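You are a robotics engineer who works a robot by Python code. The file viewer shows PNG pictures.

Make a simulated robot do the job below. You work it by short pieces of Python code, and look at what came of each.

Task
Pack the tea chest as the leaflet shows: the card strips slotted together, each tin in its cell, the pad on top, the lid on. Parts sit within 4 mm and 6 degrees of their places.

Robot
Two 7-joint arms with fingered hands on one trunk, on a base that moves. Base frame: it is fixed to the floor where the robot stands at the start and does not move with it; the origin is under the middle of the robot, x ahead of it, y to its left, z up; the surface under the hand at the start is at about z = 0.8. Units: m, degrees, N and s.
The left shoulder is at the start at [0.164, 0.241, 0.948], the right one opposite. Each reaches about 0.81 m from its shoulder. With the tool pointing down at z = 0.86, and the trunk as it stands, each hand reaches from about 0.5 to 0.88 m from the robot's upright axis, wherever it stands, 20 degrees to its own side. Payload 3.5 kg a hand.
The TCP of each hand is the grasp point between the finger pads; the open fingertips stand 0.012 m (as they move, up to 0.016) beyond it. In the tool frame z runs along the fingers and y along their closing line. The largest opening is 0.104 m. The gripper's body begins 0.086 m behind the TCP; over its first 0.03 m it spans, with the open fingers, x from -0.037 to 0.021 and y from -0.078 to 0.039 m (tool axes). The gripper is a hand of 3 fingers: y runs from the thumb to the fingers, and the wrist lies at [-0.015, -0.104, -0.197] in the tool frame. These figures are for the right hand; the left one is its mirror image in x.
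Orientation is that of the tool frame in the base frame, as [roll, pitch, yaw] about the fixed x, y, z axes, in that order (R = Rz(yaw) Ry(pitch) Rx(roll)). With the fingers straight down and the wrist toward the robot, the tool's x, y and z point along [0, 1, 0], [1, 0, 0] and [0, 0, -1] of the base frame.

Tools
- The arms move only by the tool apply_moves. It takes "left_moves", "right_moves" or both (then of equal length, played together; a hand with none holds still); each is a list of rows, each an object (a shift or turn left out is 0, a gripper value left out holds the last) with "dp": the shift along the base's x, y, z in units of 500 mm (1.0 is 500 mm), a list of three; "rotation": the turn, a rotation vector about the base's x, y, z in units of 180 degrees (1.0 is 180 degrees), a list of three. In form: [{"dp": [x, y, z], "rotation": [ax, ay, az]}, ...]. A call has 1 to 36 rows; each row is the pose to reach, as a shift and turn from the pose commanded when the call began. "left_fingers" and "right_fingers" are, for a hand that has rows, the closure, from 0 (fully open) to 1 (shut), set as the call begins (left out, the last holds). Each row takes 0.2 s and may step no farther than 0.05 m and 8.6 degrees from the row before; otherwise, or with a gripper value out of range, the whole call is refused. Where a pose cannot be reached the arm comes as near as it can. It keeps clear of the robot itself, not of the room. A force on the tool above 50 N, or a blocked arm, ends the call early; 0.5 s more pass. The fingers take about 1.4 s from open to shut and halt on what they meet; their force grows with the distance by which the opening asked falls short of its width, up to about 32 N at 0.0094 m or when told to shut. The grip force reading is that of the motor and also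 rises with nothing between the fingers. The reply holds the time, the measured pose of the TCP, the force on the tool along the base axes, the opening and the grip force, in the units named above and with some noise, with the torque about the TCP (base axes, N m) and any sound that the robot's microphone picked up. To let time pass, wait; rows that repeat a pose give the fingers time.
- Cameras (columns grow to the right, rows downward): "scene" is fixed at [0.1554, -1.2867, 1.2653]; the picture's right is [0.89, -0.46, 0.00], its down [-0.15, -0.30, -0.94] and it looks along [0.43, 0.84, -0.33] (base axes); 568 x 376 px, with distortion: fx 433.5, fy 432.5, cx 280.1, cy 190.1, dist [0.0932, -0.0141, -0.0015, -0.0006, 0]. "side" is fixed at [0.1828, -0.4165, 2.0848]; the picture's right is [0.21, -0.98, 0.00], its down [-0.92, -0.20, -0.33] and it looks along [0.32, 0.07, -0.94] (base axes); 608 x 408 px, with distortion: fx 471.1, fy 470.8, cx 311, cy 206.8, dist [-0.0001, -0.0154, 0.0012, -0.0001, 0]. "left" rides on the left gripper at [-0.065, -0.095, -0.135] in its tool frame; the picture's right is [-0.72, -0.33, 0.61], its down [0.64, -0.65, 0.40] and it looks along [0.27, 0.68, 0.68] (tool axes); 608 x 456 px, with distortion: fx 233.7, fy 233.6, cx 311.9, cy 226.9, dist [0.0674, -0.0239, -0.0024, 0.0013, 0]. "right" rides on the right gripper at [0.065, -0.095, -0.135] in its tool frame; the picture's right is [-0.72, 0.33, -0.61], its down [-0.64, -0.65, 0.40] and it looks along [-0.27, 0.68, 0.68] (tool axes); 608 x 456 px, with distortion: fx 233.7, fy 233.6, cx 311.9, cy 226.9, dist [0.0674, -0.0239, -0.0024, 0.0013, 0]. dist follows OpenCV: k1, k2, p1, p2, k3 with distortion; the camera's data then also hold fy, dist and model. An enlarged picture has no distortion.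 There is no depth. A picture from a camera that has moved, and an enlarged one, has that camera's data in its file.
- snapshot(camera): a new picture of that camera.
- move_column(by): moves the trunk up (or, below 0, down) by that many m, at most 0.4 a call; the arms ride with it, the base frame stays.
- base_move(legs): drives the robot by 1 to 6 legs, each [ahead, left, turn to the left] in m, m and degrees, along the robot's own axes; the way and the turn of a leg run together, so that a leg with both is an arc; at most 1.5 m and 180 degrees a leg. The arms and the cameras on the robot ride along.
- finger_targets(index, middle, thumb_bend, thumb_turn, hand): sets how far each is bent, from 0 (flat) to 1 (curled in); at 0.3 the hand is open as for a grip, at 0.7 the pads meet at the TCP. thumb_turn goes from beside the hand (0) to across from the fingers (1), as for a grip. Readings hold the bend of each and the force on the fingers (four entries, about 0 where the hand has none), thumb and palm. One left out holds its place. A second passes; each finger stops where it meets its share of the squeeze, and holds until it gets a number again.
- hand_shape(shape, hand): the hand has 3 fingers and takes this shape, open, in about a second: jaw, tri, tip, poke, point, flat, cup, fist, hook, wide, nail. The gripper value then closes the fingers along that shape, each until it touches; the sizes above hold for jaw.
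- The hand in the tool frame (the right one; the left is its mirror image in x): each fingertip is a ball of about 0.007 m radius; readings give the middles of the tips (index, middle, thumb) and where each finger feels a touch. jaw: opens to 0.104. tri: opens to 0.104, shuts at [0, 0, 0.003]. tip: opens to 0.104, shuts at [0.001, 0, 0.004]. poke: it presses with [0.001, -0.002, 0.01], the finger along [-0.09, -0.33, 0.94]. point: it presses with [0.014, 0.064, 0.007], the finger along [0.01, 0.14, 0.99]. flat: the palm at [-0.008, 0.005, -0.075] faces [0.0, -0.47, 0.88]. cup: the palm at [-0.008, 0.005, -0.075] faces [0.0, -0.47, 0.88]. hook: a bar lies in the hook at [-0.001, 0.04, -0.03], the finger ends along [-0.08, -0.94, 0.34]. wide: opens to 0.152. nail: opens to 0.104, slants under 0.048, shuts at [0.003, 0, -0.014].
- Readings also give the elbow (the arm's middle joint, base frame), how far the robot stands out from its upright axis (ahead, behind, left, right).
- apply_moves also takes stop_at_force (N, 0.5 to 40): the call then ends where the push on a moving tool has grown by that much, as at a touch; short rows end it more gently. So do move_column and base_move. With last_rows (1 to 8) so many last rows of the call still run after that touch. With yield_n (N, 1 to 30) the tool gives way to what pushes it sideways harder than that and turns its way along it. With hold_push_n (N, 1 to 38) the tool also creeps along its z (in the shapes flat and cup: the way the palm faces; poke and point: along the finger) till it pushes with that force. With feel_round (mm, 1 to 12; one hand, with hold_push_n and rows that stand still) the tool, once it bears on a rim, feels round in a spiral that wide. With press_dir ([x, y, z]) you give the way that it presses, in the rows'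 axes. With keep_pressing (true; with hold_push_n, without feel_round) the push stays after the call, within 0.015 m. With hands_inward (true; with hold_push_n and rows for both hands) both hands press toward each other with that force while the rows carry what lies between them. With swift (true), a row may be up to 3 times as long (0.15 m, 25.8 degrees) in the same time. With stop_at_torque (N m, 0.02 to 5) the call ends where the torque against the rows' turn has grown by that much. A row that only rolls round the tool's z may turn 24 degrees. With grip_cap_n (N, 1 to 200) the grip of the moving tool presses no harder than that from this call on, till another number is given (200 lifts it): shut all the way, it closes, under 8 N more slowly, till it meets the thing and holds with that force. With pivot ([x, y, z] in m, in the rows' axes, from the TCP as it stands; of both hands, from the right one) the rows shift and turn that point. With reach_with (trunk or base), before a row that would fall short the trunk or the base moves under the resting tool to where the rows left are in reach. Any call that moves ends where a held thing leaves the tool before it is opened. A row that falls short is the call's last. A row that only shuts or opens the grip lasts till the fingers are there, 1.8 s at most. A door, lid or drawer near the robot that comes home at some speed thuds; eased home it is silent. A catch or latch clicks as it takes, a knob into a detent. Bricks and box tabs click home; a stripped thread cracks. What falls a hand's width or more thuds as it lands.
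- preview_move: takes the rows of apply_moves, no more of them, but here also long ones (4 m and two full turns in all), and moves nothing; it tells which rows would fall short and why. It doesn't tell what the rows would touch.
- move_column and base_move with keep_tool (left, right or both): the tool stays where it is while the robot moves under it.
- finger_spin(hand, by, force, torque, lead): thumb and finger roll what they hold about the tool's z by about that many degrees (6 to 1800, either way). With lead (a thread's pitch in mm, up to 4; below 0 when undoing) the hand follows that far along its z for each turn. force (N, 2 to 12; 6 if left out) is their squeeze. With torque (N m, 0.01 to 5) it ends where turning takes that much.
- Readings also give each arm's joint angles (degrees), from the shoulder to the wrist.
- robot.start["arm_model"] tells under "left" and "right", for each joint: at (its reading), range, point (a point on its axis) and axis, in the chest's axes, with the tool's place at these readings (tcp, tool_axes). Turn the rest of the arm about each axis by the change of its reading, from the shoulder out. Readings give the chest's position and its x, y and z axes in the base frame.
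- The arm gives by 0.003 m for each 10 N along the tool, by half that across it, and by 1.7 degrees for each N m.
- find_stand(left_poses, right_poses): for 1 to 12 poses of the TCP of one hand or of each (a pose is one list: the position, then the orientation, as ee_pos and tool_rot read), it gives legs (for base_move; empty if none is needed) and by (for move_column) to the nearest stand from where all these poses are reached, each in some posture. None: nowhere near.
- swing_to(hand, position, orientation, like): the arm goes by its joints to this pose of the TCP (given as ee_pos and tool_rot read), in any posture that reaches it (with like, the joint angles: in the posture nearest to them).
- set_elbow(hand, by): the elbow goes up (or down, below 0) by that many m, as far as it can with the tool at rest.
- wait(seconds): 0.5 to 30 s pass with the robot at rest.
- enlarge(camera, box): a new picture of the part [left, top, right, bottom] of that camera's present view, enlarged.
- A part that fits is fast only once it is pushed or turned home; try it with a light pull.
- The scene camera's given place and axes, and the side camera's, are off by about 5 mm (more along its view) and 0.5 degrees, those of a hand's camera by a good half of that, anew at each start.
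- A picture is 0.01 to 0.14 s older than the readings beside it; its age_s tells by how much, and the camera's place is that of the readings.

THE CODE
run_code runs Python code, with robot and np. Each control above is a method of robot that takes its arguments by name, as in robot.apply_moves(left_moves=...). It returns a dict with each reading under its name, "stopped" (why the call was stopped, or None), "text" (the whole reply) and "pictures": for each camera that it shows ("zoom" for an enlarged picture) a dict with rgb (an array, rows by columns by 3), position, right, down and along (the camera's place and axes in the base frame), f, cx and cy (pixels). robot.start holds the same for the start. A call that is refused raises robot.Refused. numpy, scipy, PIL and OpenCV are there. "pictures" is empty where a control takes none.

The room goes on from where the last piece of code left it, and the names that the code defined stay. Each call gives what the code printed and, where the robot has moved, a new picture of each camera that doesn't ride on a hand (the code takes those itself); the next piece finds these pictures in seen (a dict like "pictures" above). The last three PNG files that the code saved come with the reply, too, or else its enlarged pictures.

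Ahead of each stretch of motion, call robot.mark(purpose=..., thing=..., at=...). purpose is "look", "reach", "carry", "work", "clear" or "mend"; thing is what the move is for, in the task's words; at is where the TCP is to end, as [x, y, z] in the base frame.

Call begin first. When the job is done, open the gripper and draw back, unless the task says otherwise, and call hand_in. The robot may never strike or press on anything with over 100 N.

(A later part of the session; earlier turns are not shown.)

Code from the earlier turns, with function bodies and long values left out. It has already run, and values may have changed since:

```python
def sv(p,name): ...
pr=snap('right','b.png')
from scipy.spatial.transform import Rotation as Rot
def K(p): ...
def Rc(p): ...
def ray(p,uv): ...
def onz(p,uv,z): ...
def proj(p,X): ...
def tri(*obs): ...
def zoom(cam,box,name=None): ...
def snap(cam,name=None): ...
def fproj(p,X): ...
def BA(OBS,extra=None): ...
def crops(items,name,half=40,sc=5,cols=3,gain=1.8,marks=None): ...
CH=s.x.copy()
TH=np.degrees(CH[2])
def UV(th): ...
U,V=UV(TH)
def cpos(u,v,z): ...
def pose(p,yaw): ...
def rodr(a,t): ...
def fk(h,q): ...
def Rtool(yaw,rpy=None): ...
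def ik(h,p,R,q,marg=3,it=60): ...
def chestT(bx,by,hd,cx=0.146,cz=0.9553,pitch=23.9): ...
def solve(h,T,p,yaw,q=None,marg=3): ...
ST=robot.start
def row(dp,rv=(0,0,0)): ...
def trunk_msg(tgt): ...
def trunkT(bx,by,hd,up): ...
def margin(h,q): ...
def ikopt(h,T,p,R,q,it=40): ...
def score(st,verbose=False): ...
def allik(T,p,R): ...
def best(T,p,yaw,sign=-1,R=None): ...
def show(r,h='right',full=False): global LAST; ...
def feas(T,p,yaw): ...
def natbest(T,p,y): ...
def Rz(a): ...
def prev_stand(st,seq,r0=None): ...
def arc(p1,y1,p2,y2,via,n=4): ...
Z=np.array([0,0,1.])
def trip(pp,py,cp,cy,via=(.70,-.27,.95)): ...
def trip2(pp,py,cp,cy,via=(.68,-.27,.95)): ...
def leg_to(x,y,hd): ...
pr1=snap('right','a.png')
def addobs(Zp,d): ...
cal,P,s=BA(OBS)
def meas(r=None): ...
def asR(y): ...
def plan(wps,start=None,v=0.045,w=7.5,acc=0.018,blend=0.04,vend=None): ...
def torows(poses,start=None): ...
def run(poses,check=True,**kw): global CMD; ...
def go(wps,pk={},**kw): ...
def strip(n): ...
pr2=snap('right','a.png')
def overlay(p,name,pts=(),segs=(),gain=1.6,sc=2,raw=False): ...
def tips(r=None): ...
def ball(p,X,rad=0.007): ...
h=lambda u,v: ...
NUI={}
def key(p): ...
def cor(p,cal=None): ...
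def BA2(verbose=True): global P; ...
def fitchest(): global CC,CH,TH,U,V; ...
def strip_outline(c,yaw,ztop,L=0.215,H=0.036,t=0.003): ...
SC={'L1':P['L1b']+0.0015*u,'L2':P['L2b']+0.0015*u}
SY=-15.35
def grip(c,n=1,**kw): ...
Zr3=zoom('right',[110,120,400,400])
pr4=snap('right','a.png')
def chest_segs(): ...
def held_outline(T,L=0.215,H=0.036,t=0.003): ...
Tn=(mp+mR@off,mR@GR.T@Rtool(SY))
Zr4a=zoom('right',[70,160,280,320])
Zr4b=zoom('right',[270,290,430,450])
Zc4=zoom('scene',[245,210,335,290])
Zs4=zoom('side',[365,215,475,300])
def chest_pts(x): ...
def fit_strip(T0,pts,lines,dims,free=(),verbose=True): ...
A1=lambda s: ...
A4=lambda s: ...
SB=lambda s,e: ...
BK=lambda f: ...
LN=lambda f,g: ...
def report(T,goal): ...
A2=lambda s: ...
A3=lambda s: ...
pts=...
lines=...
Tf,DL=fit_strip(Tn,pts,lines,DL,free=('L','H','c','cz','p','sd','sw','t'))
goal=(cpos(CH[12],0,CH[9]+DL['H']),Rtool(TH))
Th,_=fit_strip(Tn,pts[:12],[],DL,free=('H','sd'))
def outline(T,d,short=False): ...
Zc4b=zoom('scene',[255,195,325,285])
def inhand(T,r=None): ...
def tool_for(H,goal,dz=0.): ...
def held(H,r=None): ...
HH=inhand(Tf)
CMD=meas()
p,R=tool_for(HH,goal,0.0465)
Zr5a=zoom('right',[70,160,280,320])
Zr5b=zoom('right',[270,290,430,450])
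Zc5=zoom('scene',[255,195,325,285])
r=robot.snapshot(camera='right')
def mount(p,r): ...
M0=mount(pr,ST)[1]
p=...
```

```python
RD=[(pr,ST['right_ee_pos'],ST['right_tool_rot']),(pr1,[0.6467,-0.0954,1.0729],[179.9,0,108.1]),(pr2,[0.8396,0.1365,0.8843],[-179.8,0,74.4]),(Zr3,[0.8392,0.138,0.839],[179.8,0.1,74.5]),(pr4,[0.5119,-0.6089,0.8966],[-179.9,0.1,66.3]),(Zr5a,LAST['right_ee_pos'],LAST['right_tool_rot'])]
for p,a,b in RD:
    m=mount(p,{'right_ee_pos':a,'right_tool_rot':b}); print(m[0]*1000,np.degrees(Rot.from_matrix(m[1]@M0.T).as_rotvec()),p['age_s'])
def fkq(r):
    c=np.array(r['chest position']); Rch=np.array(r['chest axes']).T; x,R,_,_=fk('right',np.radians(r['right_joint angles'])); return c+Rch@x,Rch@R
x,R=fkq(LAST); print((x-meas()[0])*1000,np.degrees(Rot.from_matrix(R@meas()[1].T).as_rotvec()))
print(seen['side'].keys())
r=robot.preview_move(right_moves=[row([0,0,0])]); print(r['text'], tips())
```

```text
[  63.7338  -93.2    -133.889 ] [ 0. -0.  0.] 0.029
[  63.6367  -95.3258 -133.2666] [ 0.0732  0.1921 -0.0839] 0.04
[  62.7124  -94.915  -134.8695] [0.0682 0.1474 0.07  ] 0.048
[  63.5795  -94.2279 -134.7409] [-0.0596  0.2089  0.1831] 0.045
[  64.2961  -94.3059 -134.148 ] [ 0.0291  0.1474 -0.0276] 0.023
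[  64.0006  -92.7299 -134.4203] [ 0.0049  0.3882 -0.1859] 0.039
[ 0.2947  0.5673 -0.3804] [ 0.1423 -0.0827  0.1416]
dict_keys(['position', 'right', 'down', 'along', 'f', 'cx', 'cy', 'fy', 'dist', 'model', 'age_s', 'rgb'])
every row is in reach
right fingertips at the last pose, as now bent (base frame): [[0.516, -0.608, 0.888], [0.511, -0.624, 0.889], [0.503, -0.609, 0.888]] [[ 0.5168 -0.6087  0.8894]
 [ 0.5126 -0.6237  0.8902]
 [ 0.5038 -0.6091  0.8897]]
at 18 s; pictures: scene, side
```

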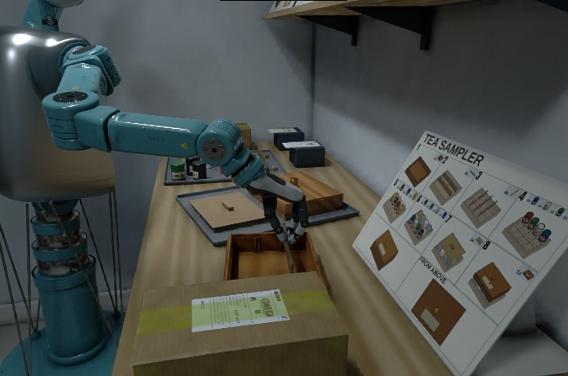

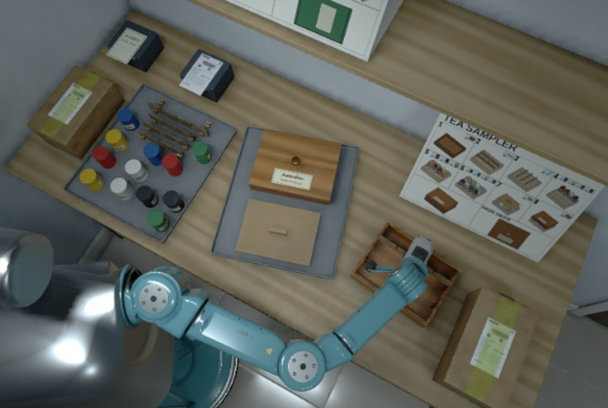

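```python
ms=[mount(p,{'right_ee_pos':a,'right_tool_rot':b}) for p,a,b in RD]
MP=np.mean([m[0] for m in ms],0); MR=Rot.from_matrix([m[1] for m in ms]).mean().as_matrix(); print(MP)
def repose(p,mp,mR):
    p.setdefault('orig',(np.array(p['position']),Rc(p)))
    p['position']=mp+mR@MP; p['right'],p['down'],p['along']=(mR@MR).T
allr=[v for v in list(globals().values()) if isinstance(v,dict) and v.get('cam')=='right']
keymap={key(p):meas({'right_ee_pos':a,'right_tool_rot':b}) for p,a,b in RD}
todo=[(p,keymap[key(p)]) for p in allr if key(p) in keymap]; print(len(allr),len(todo))
seenid=set()
for p,m in todo:
    if id(p) not in seenid: repose(p,*m); seenid.add(id(p))
_zoom,_snap=zoom,snap
def zoom(cam,box,name=None):
    z=_zoom(cam,box,name)
    if cam=='right': repose(z,*meas())
    return z
def snap(cam,name=None):
    z=_snap(cam,name)
    if cam=='right': repose(z,*meas())
    return z
NUI.clear()
addobs(Zr5a,dict(gL_bb=h(601,293),gL_bf=h(557,328),gL_fb=h(221,595),gL_ff=h(148,652),cw_bl=h(787,42)))
BA2(); fitchest()
Tf,_=fit_strip(Tn,pts,lines,DL)
HH=inhand(Tf,{'right_ee_pos':RD[4][1],'right_tool_rot':RD[4][2]})
goal=(cpos(CH[12],0,CH[9]+DL['H']),Rtool(TH)); report(held(HH),goal)
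overlay(Zr5a,'a.png',[],outline(held(HH),DL)+chest_segs()[2:],gain=2);overlay(Zr5b,'b.png',[],outline(held(HH),DL)+chest_segs()[2:],gain=2)
```

```text
[ 0.0637 -0.0941 -0.1342]
18 17
side [-1.7 -2.9 -6.5] [-0.05 -0.19 -0.04] sd [2.7 2.8 1.7] [0.12 0.12 0.05]
scene [-2.2  3.8  3.8] [-0.15 -0.34  0.12] sd [1.8 2.2 2.5] [0.09 0.08 0.19]
left [ 0.1  1.  -3. ] [0.16 0.09 0.47] sd [1.3 1.4 1.1] [0.13 0.13 0.11]
right [-0.  -1.9 -3.7] [0.22 0.16 0.04] sd [0.7 0.6 0.8] [0.1  0.11 0.08]
nui [[0.0, 0.02, -0.02, 0.02, 0.01, 0.07], [0.09, -0.03, -0.01, -0.01, 0.08, 0.04], [-0.08, -0.15, 0.07, 0.03, -0.02, 0.01], [0.07, 0.06, -0.08, -0.01, 0.01, -0.0], [-0.04, 0.13, -0.01, 0.0, -0.04, -0.04], [-0.04, -0.05, 0.01, 0.02, -0.01, 0.01]]
rms 1.017062585843025 known [[-0.3, 1.0], [-0.2, -0.5], [-0.1, -1.7], [1.0, 0.5]]
big [('blue_far', 'side', [-2.0, 3.3]), ('blue_far', 'left', [-1.8, -2.8]), ('green_near', 'side', [-0.3, -3.7]), ('black_l', 'side', [-2.3, -1.2]), ('L1r', 'right', [0.7, 3.6]), ('L2r', 'right', [0.8, 2.5]), ('S1r', 'right', [-0.1, 6.0]), ('S2r', 'left', [-1.5, -3.7]), ('S2r', 'side', [-6.7, -0.9]), ('S2r', 'right', [-1.4, 2.9]), ('S3r', 'left', [-2.8, -2.2]), ('S3r', 'right', [-0.1, 5.9]), ('S3r', 'side', [-4.5, 0.5]), ('red_far', 'right', [-2.7, 1.4]), ('red_far', 'scene', [3.4, -0.1])]
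cx 0.4817; cy -0.6059; th -23.4834; A 0.1175; B 0.0901; a 0.1088; b 0.0816; zw 0.8454; zl 0.8531; zf 0.8096; zt 0.8010; lip 0.0034; g 0.0275; gs 0.0040; gl 0.0052; zg 0.8458 rms 0.9034657899798396
res [-1.1, -1.5, 0.4, -0.4, 2.5, 0.5, 0.4, 1.2, 0.9, -0.4, -0.8, 0.1, 0.0, 0.7, 1.3, -0.7, 1.3, -0.4, -0.8, -0.3, -0.8, -1.0, 0.3, -0.4, -0.4, 0.8, 1.1, 0.5, 1.9, 2.1, -0.1, 0.5, -0.4, 0.3, -2.8, -3.0, -5.5, -2.7, -0.1, 0.8, -0.0, 1.1, 0.0, -0.4, 0.0, 0.1, -0.8, -0.6, -1.1, -0.5, -0.4, 0.1]
{'L': 0.2151, 'H': 0.0407, 'c': 0.0021, 'p': 0.0548, 'sd': 0.02, 'sw': 0.0035, 't': 0.0028, 'cz': 0.0036}
offset in goal axes (x along, y across, z down) mm [ -0.47   1.25 -48.08] rot [-0.06  0.14 -0.04]
at 18 s; pictures: a.png, b.png
```

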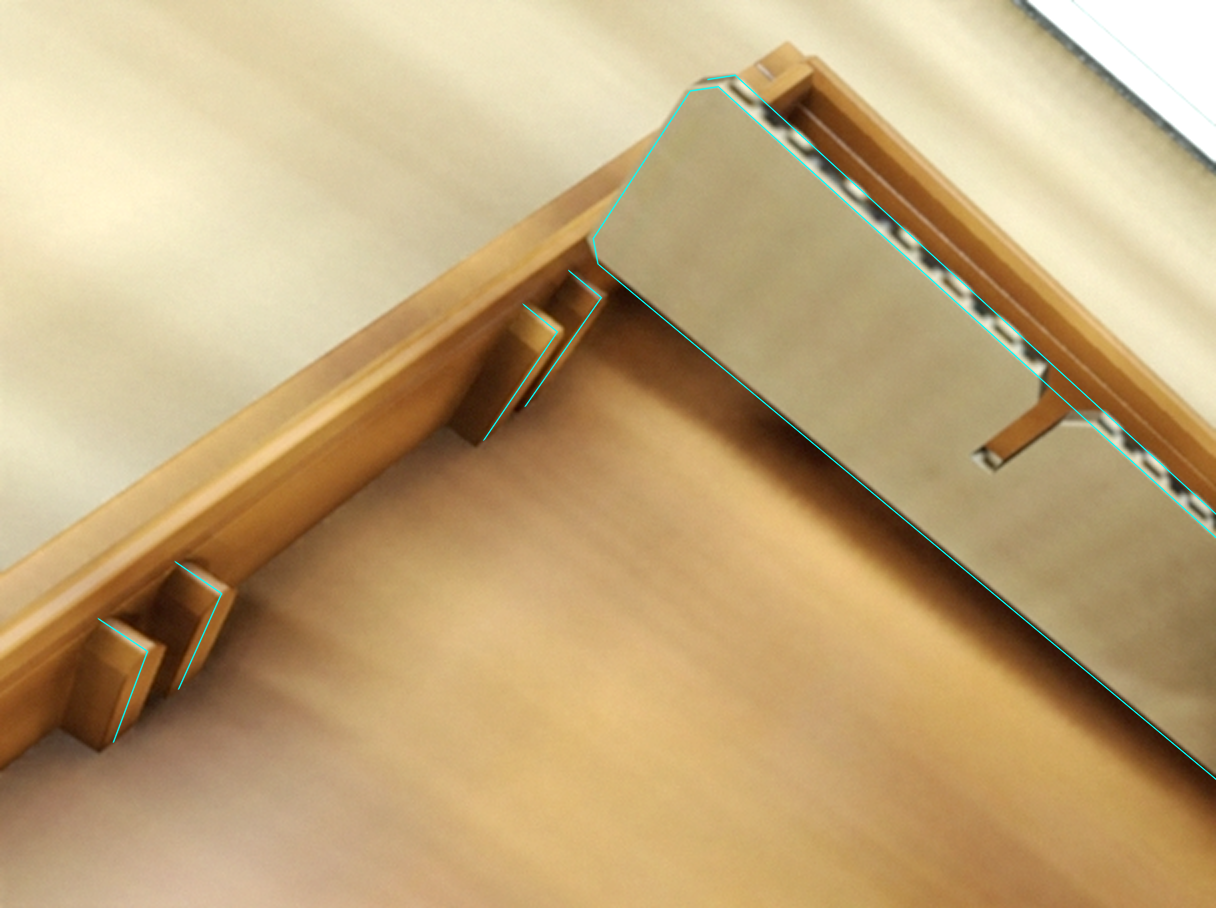

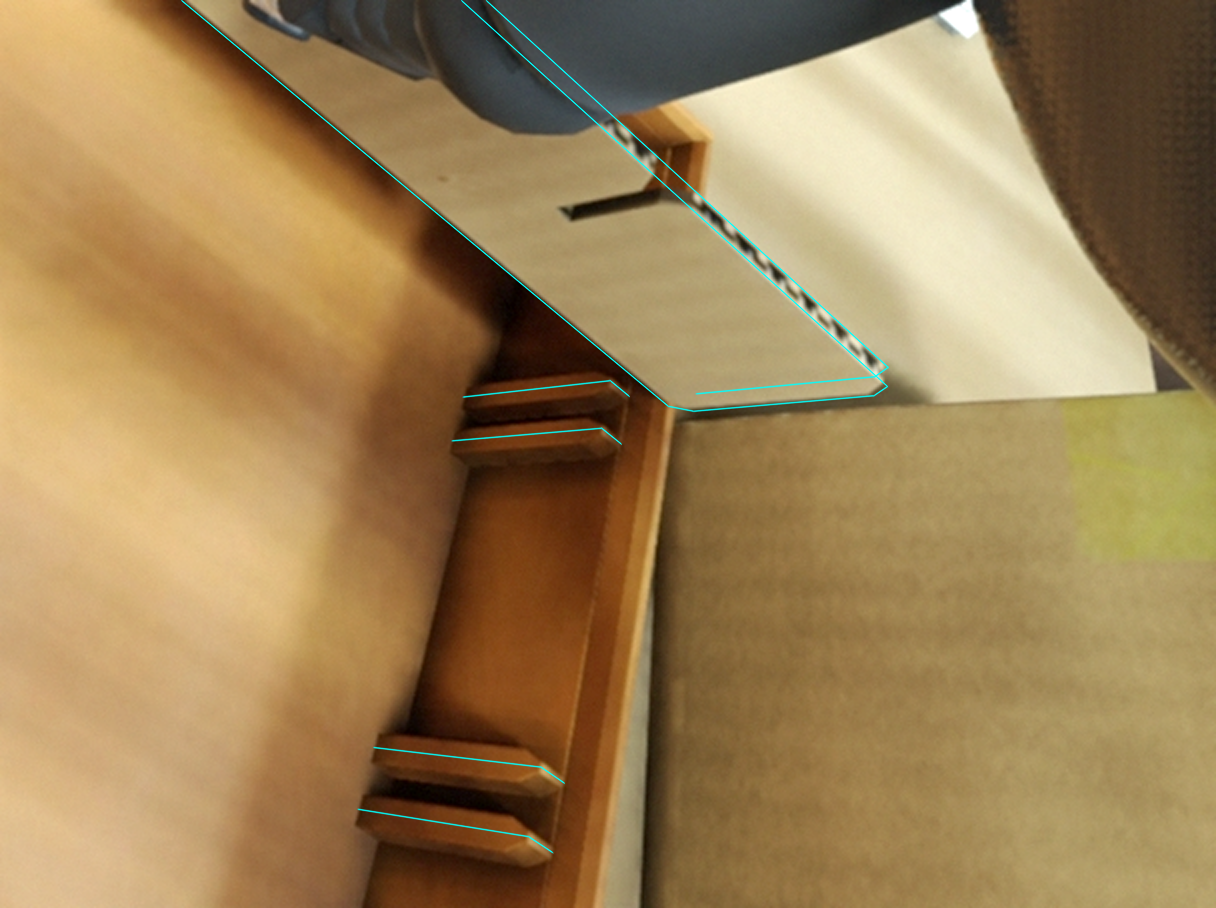

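```python
p,R=tool_for(HH,goal,0.0); p=p-0.0005*U
r=go([(p+0.040*Z,R,0.002),(p-0.001*Z,R)],pk=dict(v=0.006,acc=0.004),stop_at_force=4)
report(held(HH),goal); print(r['right_torque'])
Zr6a=zoom('right',[70,160,280,320]); Zr6b=zoom('right',[270,290,430,450]); Zc6=zoom('scene',[245,210,335,290])
for Zz,n in ((Zr6a,'a.png'),(Zr6b,'b.png'),(Zc6,'c.png')): overlay(Zz,n,[],outline(goal,DL),gain=2)
```

```text
t 20.1 stop: None | pos [0.5104, -0.612, 0.8446] rot [176.3, 2.6, 67.9] F [1.0, -0.3, 1.1] w 0.0001 gf 15.1 q [126, 130, -115, 69, 87, -42, -23]
   err mm [ 1.3 -2.   0.5] deg [ 0.32 -0.09  0.13] rows 10 | ["right joints allow a turn about the tool's z of: [10.0, -40.0]"]
offset in goal axes (x along, y across, z down) mm [-1.35  1.54  0.54] rot [ 0.04  0.33 -0.13]
[-0.02, 0.0, -0.03]
at 20 s; pictures: scene, side, a.png, b.png, c.png
```

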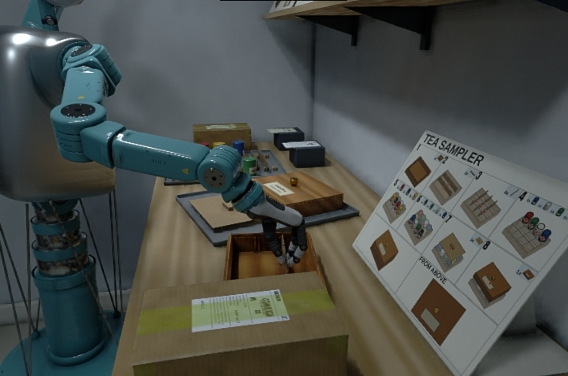

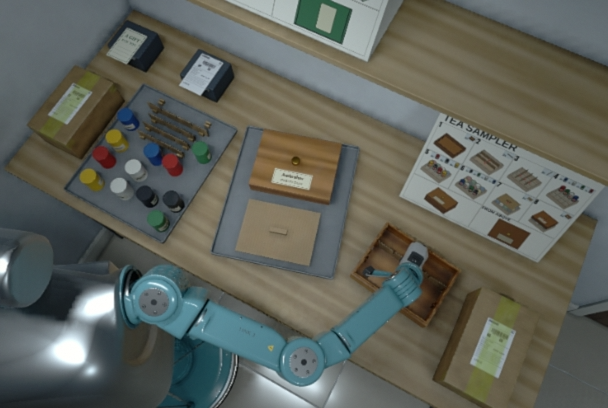

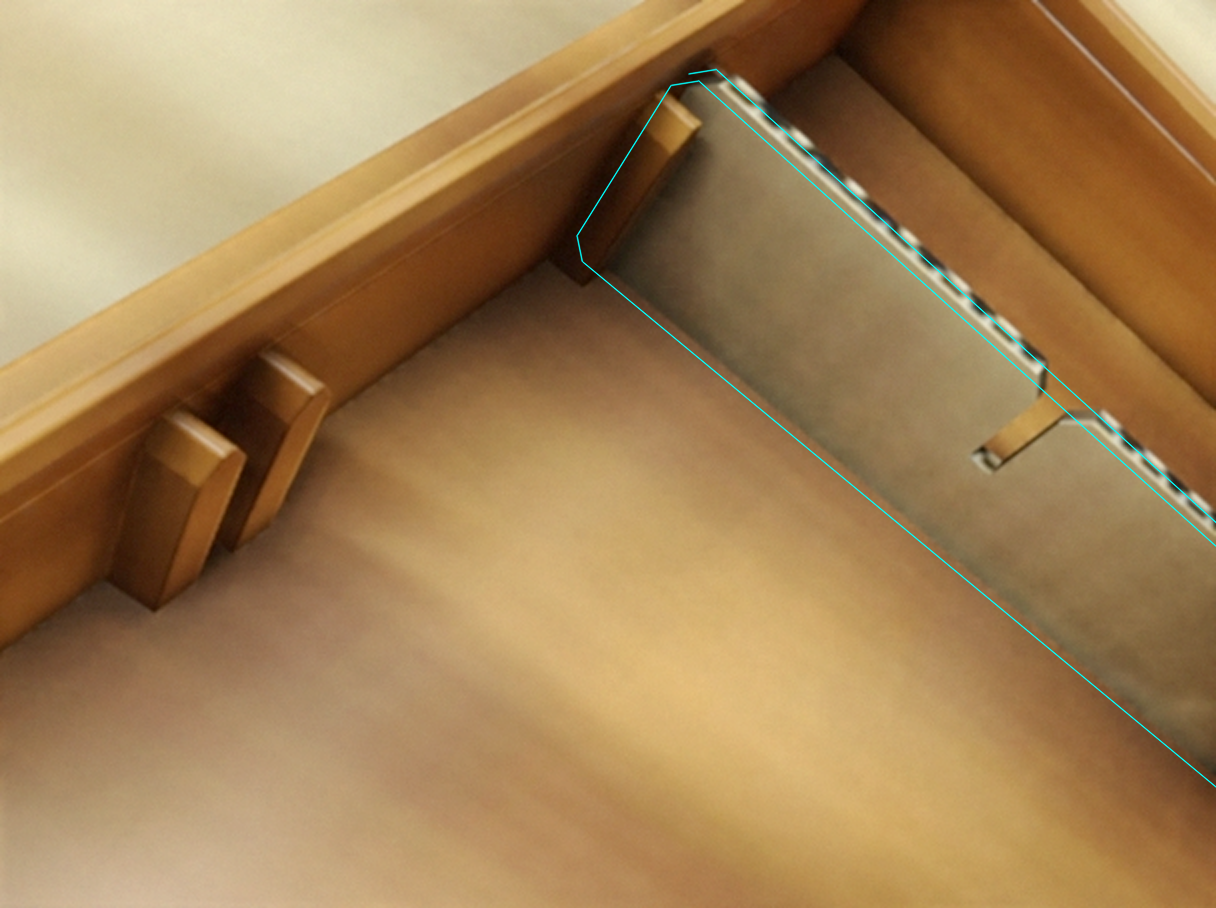

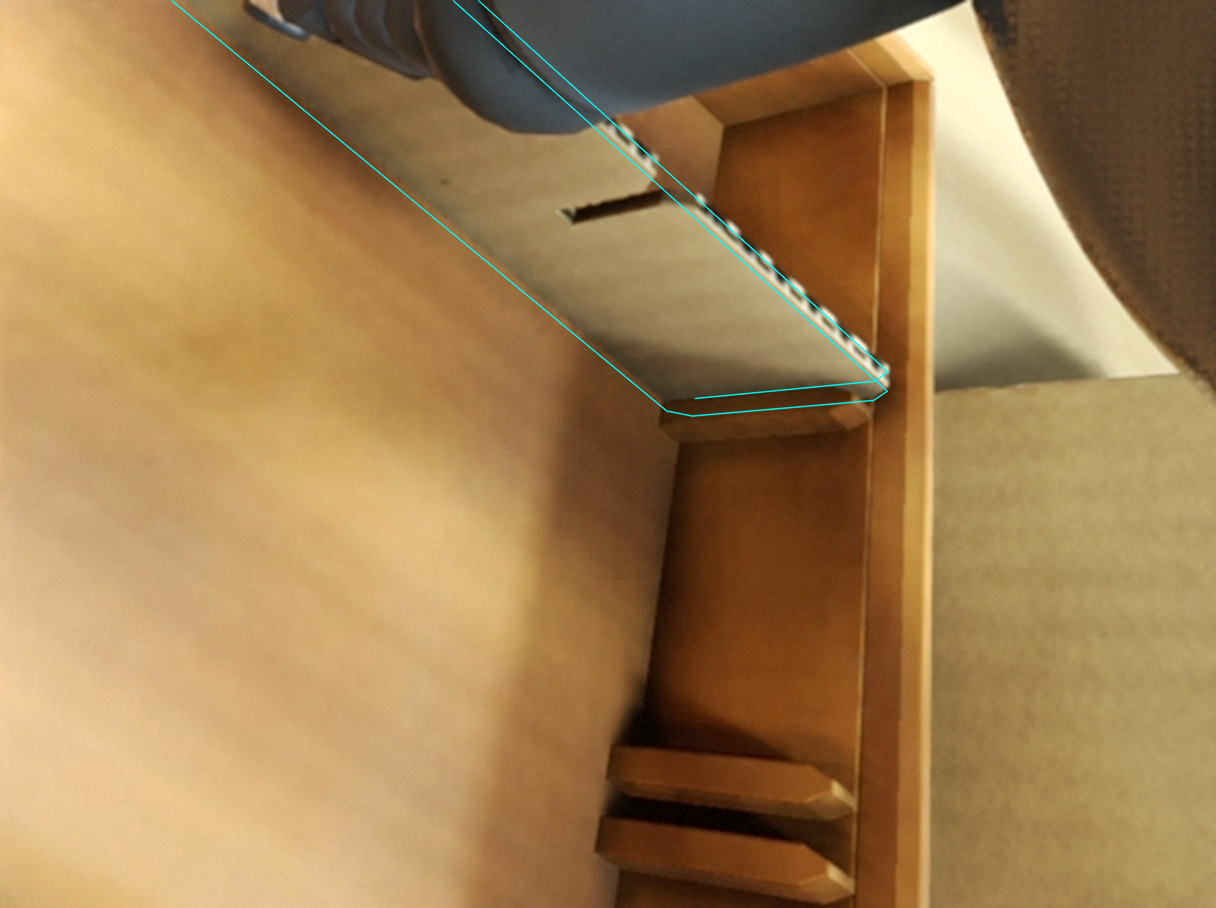

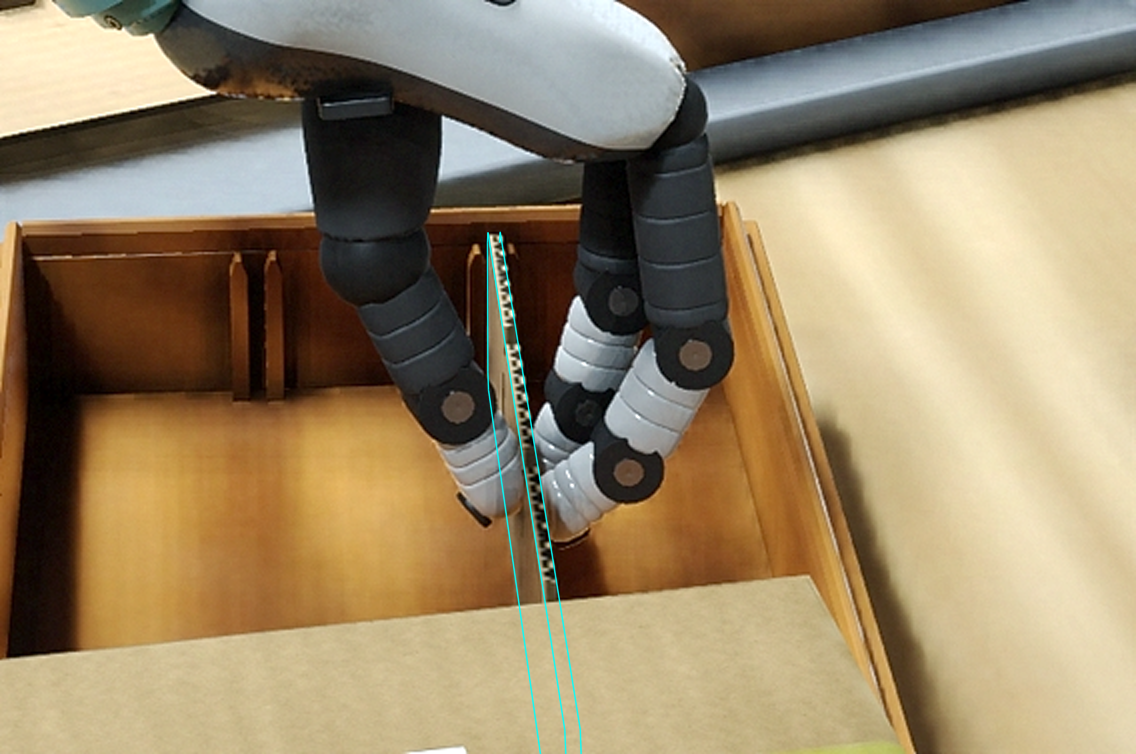

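```python
p0,R0c=CMD
robot.mark(purpose='clear',thing='long card strip',at=(p0+0.05*Z).tolist())
r=grip(0.875)
u,v=UV(SY)
for n in ('L1','L2'): SC[n]=P[n+'b']+0.0014*u
st=(SC['L1']-SC['L2'])@u
for i,n in enumerate(('S1','S2','S3')): SC[n]=SC['L2']-(i+1)*st*u
ZT=P['L2b'][2]+0.0195; print('top',ZT,SC)
g=SC['L2']+0.005*v+0.0008*u; g[2]=ZT-0.0045
robot.mark(purpose='reach',thing='second long card strip',at=g.tolist())
r=go([(p0+0.025*Z,R0c,0.005),(p0+0.085*Z,TH,0.04),([.73,-.27,.94],-20,0.25),(g+0.075*Z,SY,0.04),(g+0.022*Z,SY)],pk=dict(acc=0.012))
Zc7=zoom('scene',[235,115,305,178]); Zr7=zoom('right',[110,120,400,400])
overlay(Zc7,'a.png',[],[ball(Zc7,t) for t in tips()]+strip_outline(SC['L2'],SY,ZT,H=.04))
overlay(Zr7,'b.png',[],strip_outline(SC['L2'],SY,ZT,H=.04)+sum([strip_outline(SC[n],SY,ZT,L=.16,H=.04) for n in ('S1','S2')],[]),gain=2.2)
Zs7=zoom('side',[340,215,475,335],'c.png')
```

```text
t 21.3 stop: None | pos [0.5104, -0.6119, 0.8444] rot [176.3, 2.6, 67.9] F [0.3, -0.4, 0.6] w 0.0112 gf 0.1 q [126, 130, -115, 69, 87, -42, -23]
   tips [[0.005, 0.0143, 0.0031], [-0.011, 0.0133, 0.0036], [0.0006, -0.014, 0.0036]] ff [0.1, 0.0, 0.0, 0.1, 0.1, 0.0]
top 0.8449644175932933 {'L1': array([0.8373, 0.1316, 0.8254]), 'L2': array([0.8075, 0.14  , 0.8255]), 'S1': array([0.7776, 0.1482, 0.8255]), 'S2': array([0.7478, 0.1564, 0.8255]), 'S3': array([0.7179, 0.1646, 0.8255])}
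t 26.8 stop: None | pos [0.8104, 0.1452, 0.8621] rot [179.5, -0.1, 74.5] F [0.6, 0.2, 0.1] w 0.0117 gf 0.0 q [94, 17, -106, 63, 54, -70, 93]
   err mm [ 0.8  0.5 -0.4] deg [-0.04 -0.51 -0.15] rows 25 | ["right joints allow a turn about the tool's z of: [30.0, -60.0]"]
at 27 s; pictures: scene, side, a.png, b.png, c.png
```

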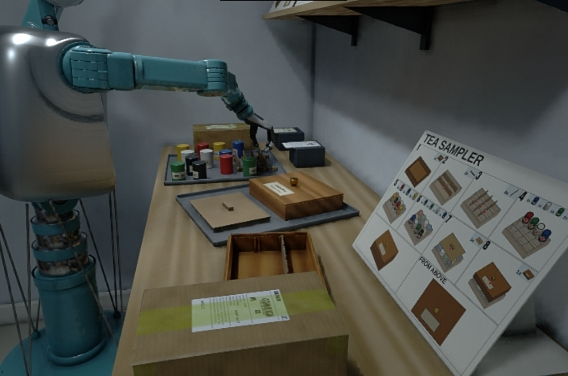

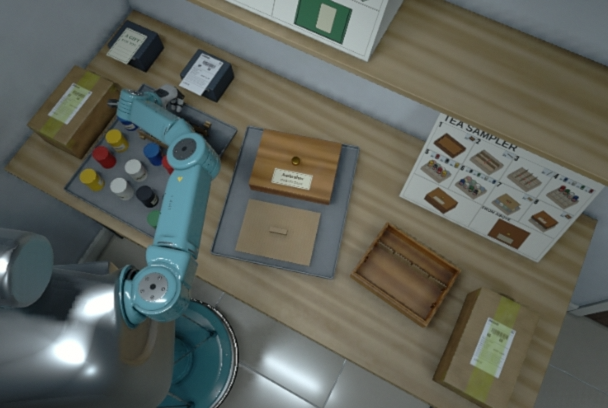

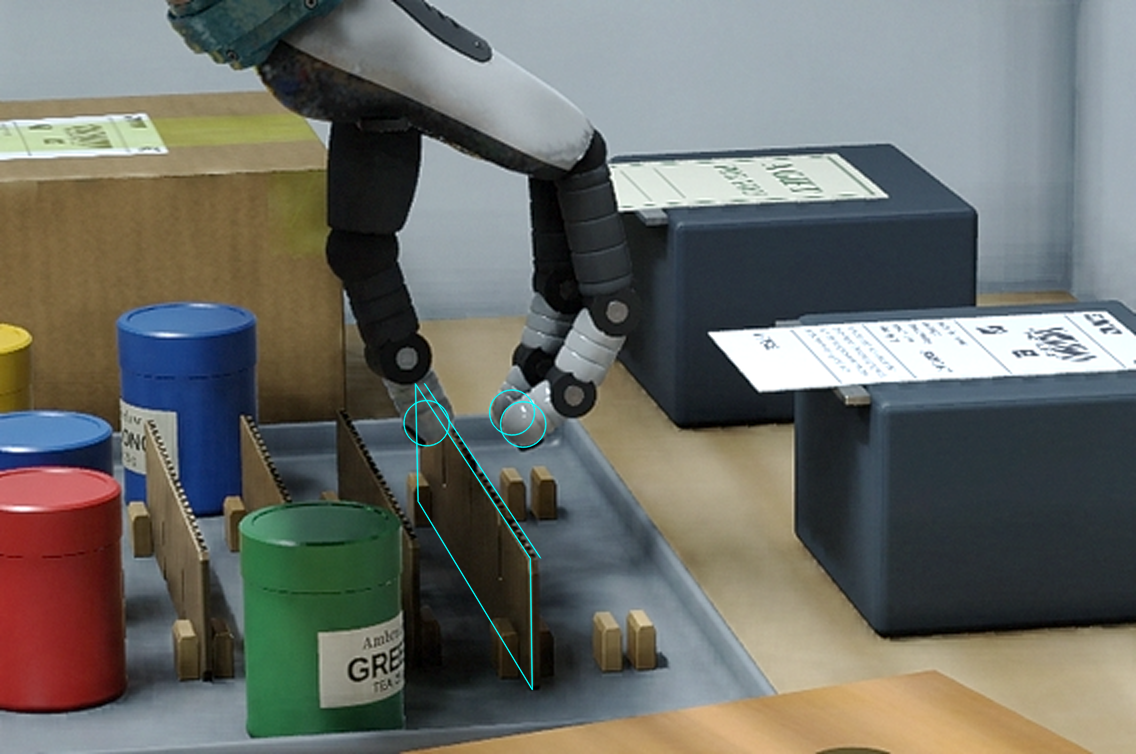

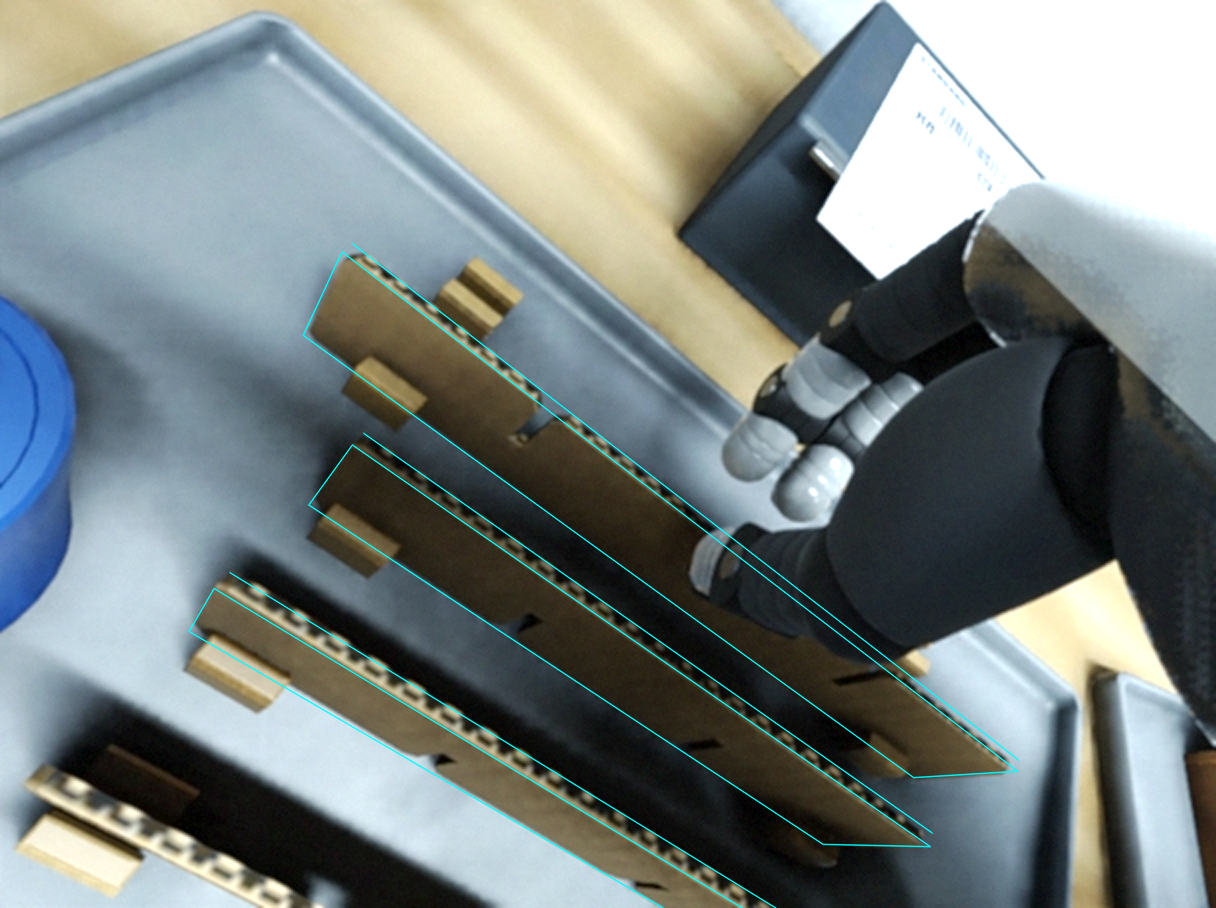

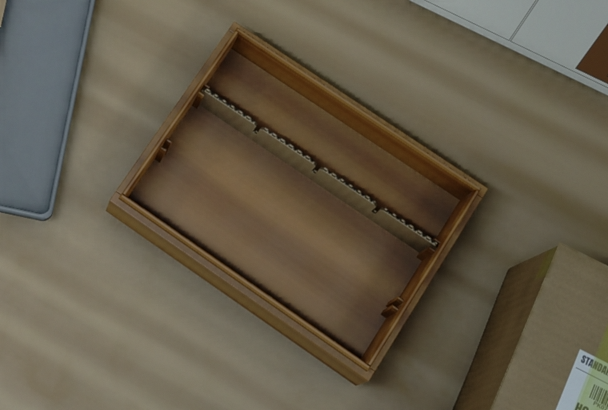

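```python
r=go([(g-0.0003*u-0.0008*Z,SY)],pk=dict(v=0.012,acc=0.008))
r=grip(1.0,n=3,grip_cap_n=15)
GP,GR=meas()
assert r['right_finger_force']>5 and r['right_finger forces'][4]>3
goal=(cpos(-CH[12],0,CH[9]+DL['H']),Rtool(TH))
HH1=HH
Hguess=(HH[0].copy(),Rot.from_rotvec(0.6*Rot.from_matrix(HH[1]).as_rotvec()).as_matrix())
hov,Rh=tool_for(Hguess,goal,0.053)
robot.mark(purpose='carry',thing='second long card strip',at=(hov-0.053*Z).tolist())
p0=CMD[0]
r=go([(p0+0.03*Z,SY,0.005),(p0+0.095*Z,SY,0.04),([.72,-.27,.955],-20,0.25),(hov+0.04*Z,Rh,0.04),(hov,Rh)],pk=dict(acc=0.009))
print(r['right_fingertips'],r['right_finger forces'])
Zr8a=zoom('right',[70,160,280,320]); Zr8b=zoom('right',[270,290,430,450]); Zc8=zoom('scene',[235,195,315,285]); Zs8=zoom('side',[350,225,465,315])
for Zz,n in ((Zr8a,'a.png'),(Zr8b,'b.png'),(Zc8,'c.png')): overlay(Zz,n,[],outline(held(HH),DL)+chest_segs()[2:],gain=2)
```

```text
t 27.9 stop: None | pos [0.8104, 0.1455, 0.8396] rot [179.5, -0.1, 74.5] F [0.9, 1.0, -0.8] w 0.0117 gf 0.2 q [92, 16, -108, 60, 54, -67, 94]
   err mm [ 1.1  0.8 -0.1] deg [-0.04 -0.51 -0.15] rows 4 | ["right joints allow a turn about the tool's z of: [30.0, -50.0]"]
t 29.1 stop: None | pos [0.8104, 0.1455, 0.8396] rot [179.5, -0.1, 74.5] F [-0.3, -0.1, 0.2] w 0.0 gf 15.2 q [92, 16, -108, 60, 54, -67, 94]
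   tips [[0.0065, 0.0057, 0.004], [-0.011, 0.0058, 0.003], [0.0004, -0.0067, 0.0015]] ff [10.0, 3.5, 0.0, 0.0, 13.4, 0.1]
t 34.7 stop: None | pos [0.4591, -0.5883, 0.8984] rot [177.7, 1.7, 67.6] F [-0.4, 0.4, 0.3] w 0.0 gf 14.7 q [118, 139, -101, 84, 85, -51, -17]
   err mm [ 0.1 -0.2  0.1] deg [ 0.03 -0.07  0.31] rows 26 | ["right joints allow a turn about the tool's z of: [160.0, -60.0]"]
[[0.0065, 0.0057, 0.004], [-0.012, 0.0059, 0.0035], [0.0004, -0.0067, 0.0015]] [8.6, 3.9, 0.0, 0.0, 12.6, 0.0]
at 35 s; pictures: scene, side, a.png, b.png, c.png
```

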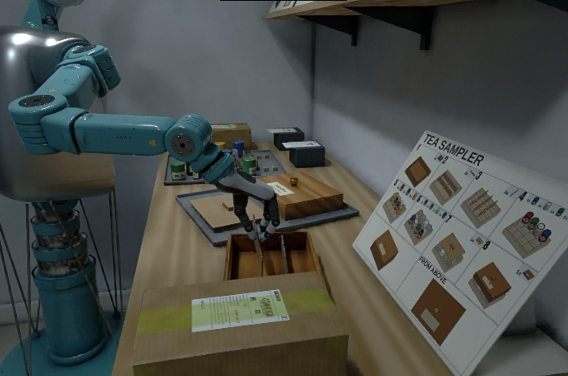

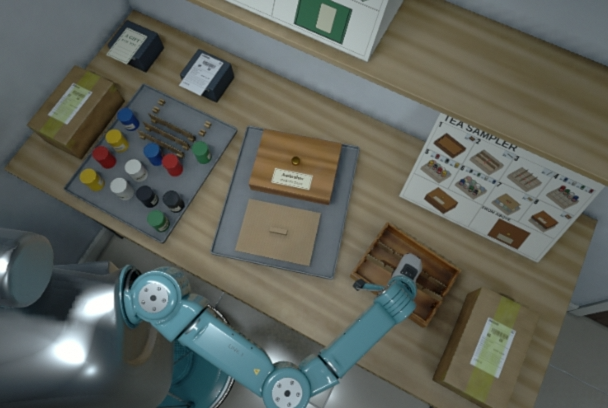

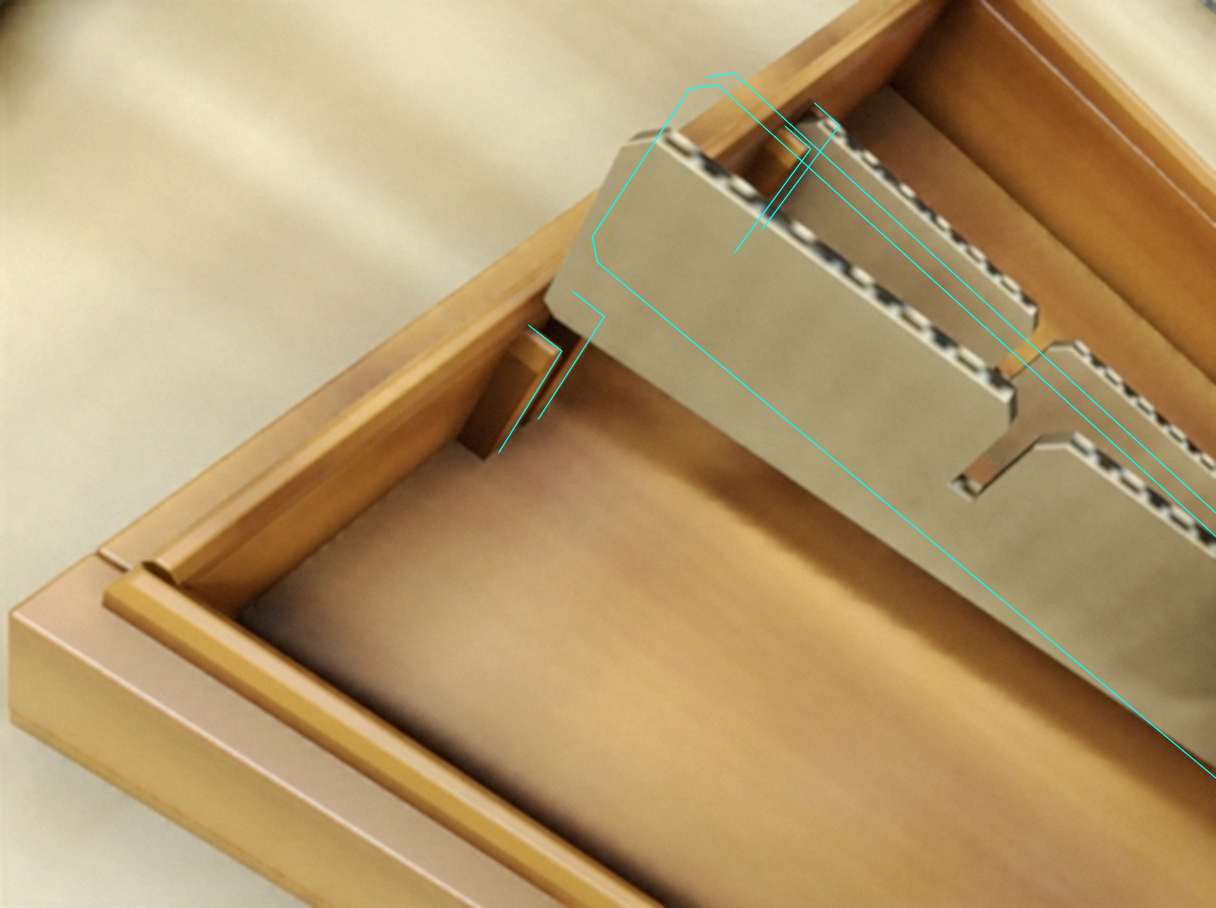

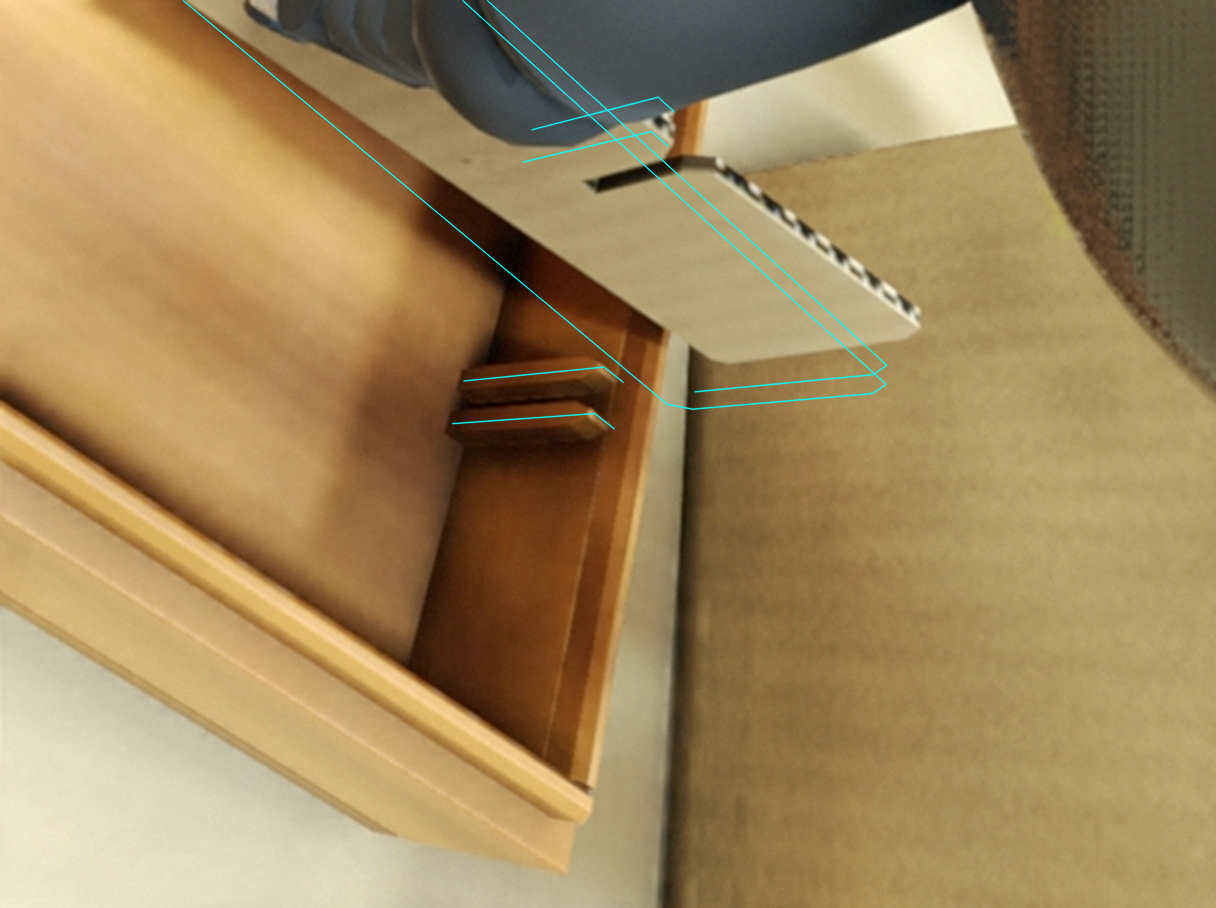

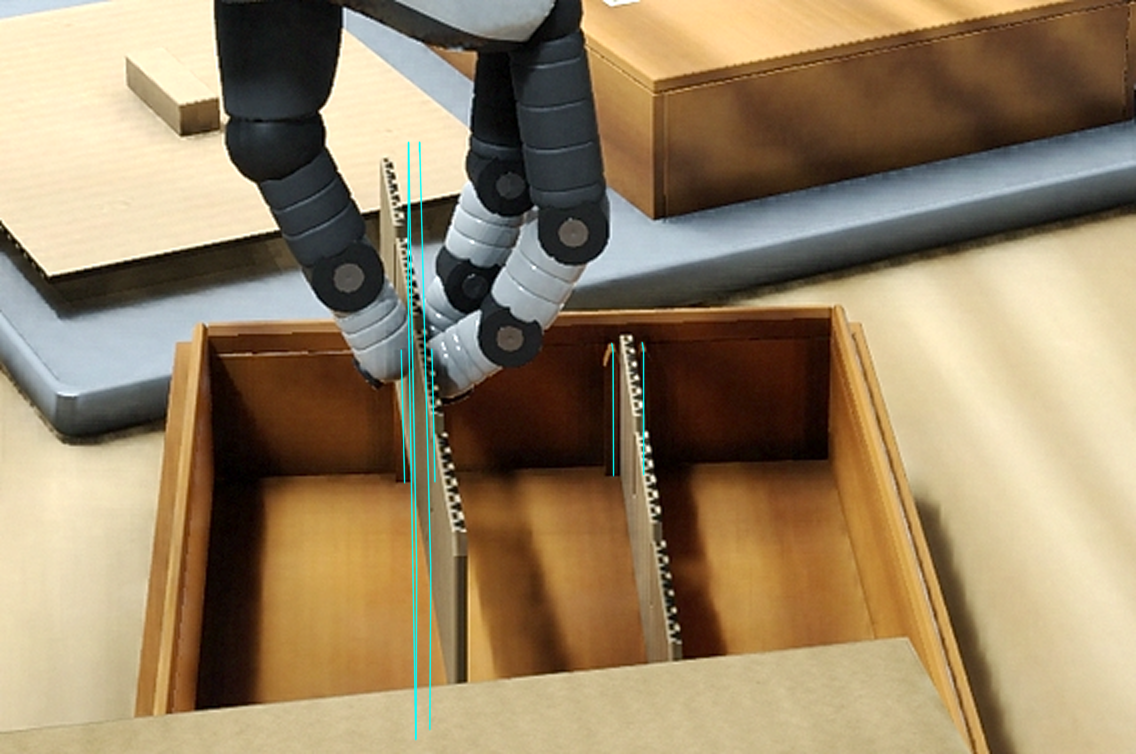

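```python
pts=[(Zr8a,h(652,140),A1(1)),(Zr8a,h(622,146),A2(1)),(Zr8a,h(545,299),A3(1)),(Zr8a,h(552,318),A4(1)),(Zr8a,h(949,487),SB(1,1)),(Zr8a,h(974,501),SB(1,-1)),
 (Zr8b,h(920,326),A1(-1)),(Zr8b,h(906,338),A2(-1)),(Zr8b,h(725,363),A3(-1)),(Zr8b,h(706,358),A4(-1)),(Zr8b,h(583,181),SB(-1,1)),(Zr8b,h(596,194),SB(-1,-1)),
 (Zc8,h(452,531),A1(-1)),(Zc8,h(467,531),BK(A1(-1))),(Zc8,h(452,556),A2(-1)),(Zc8,h(467,556),BK(A2(-1))),(Zc8,h(381,159),A1(1)),(Zc8,h(393,159),BK(A1(1)))]
lines=[(Zc8,h(453,682),LN(A2(-1),A3(-1))),(Zc8,h(467,682),LN(BK(A2(-1)),BK(A3(-1))))]
Tf,_=fit_strip(held(HH),pts,lines,DL); report(Tf,goal)
Th,_=fit_strip(held(HH),pts[:12],[],DL); report(Th,goal)
Ts,_=fit_strip(Tf,pts[12:],lines,DL); report(Ts,goal)
for Zz,n in ((Zr8a,'a.png'),(Zc8,'c.png')): overlay(Zz,n,[],outline(Tf,DL)+chest_segs()[2:],gain=2)
overlay(Zs8,'b.png',[],outline(Tf,DL),gain=2)
```

```text
res [-0.8, -0.4, 0.5, -0.3, 0.3, -0.6, 0.8, 2.2, 0.1, -0.9, -1.1, 0.1, -0.2, 0.6, 0.5, -0.6, 3.3, -0.1, 0.2, 0.8, -1.7, 0.2, -0.0, -0.5, 0.3, 1.8, -0.2, 1.5, 0.7, -0.2, 0.2, -0.5, -1.1, 0.2, -1.6, 0.0, -0.2, -0.2]
{'L': 0.2151, 'H': 0.0407, 'c': 0.0021, 'p': 0.0548, 'sd': 0.02, 'sw': 0.0035, 't': 0.0028, 'cz': 0.0036}
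offset in goal axes (x along, y across, z down) mm [  0.71   0.13 -53.71] rot [ 1.45 -1.78 -3.82]
res [-0.6, -0.2, 0.6, -0.2, -0.3, -0.8, 0.3, 2.0, 0.8, -0.3, -0.4, 0.7, -0.5, 0.8, 0.2, -0.6, 2.8, -0.7, -0.3, 0.2, -1.4, 0.5, 0.3, -0.2]
{'L': 0.2151, 'H': 0.0407, 'c': 0.0021, 'p': 0.0548, 'sd': 0.02, 'sw': 0.0035, 't': 0.0028, 'cz': 0.0036}
offset in goal axes (x along, y across, z down) mm [  0.47  -0.14 -54.02] rot [ 1.26 -1.47 -4.03]
res [-0.4, 0.5, 0.0, 0.2, 0.0, -0.2, 0.5, -0.5, -0.0, 0.1, 0.0, -0.1, -0.5, 0.4]
{'L': 0.2151, 'H': 0.0407, 'c': 0.0021, 'p': 0.0548, 'sd': 0.02, 'sw': 0.0035, 't': 0.0028, 'cz': 0.0036}
offset in goal axes (x along, y across, z down) mm [-73.48   0.05 -89.75] rot [ 1.31 -4.41 -3.19]
at 35 s; pictures: a.png, c.png, b.png
```

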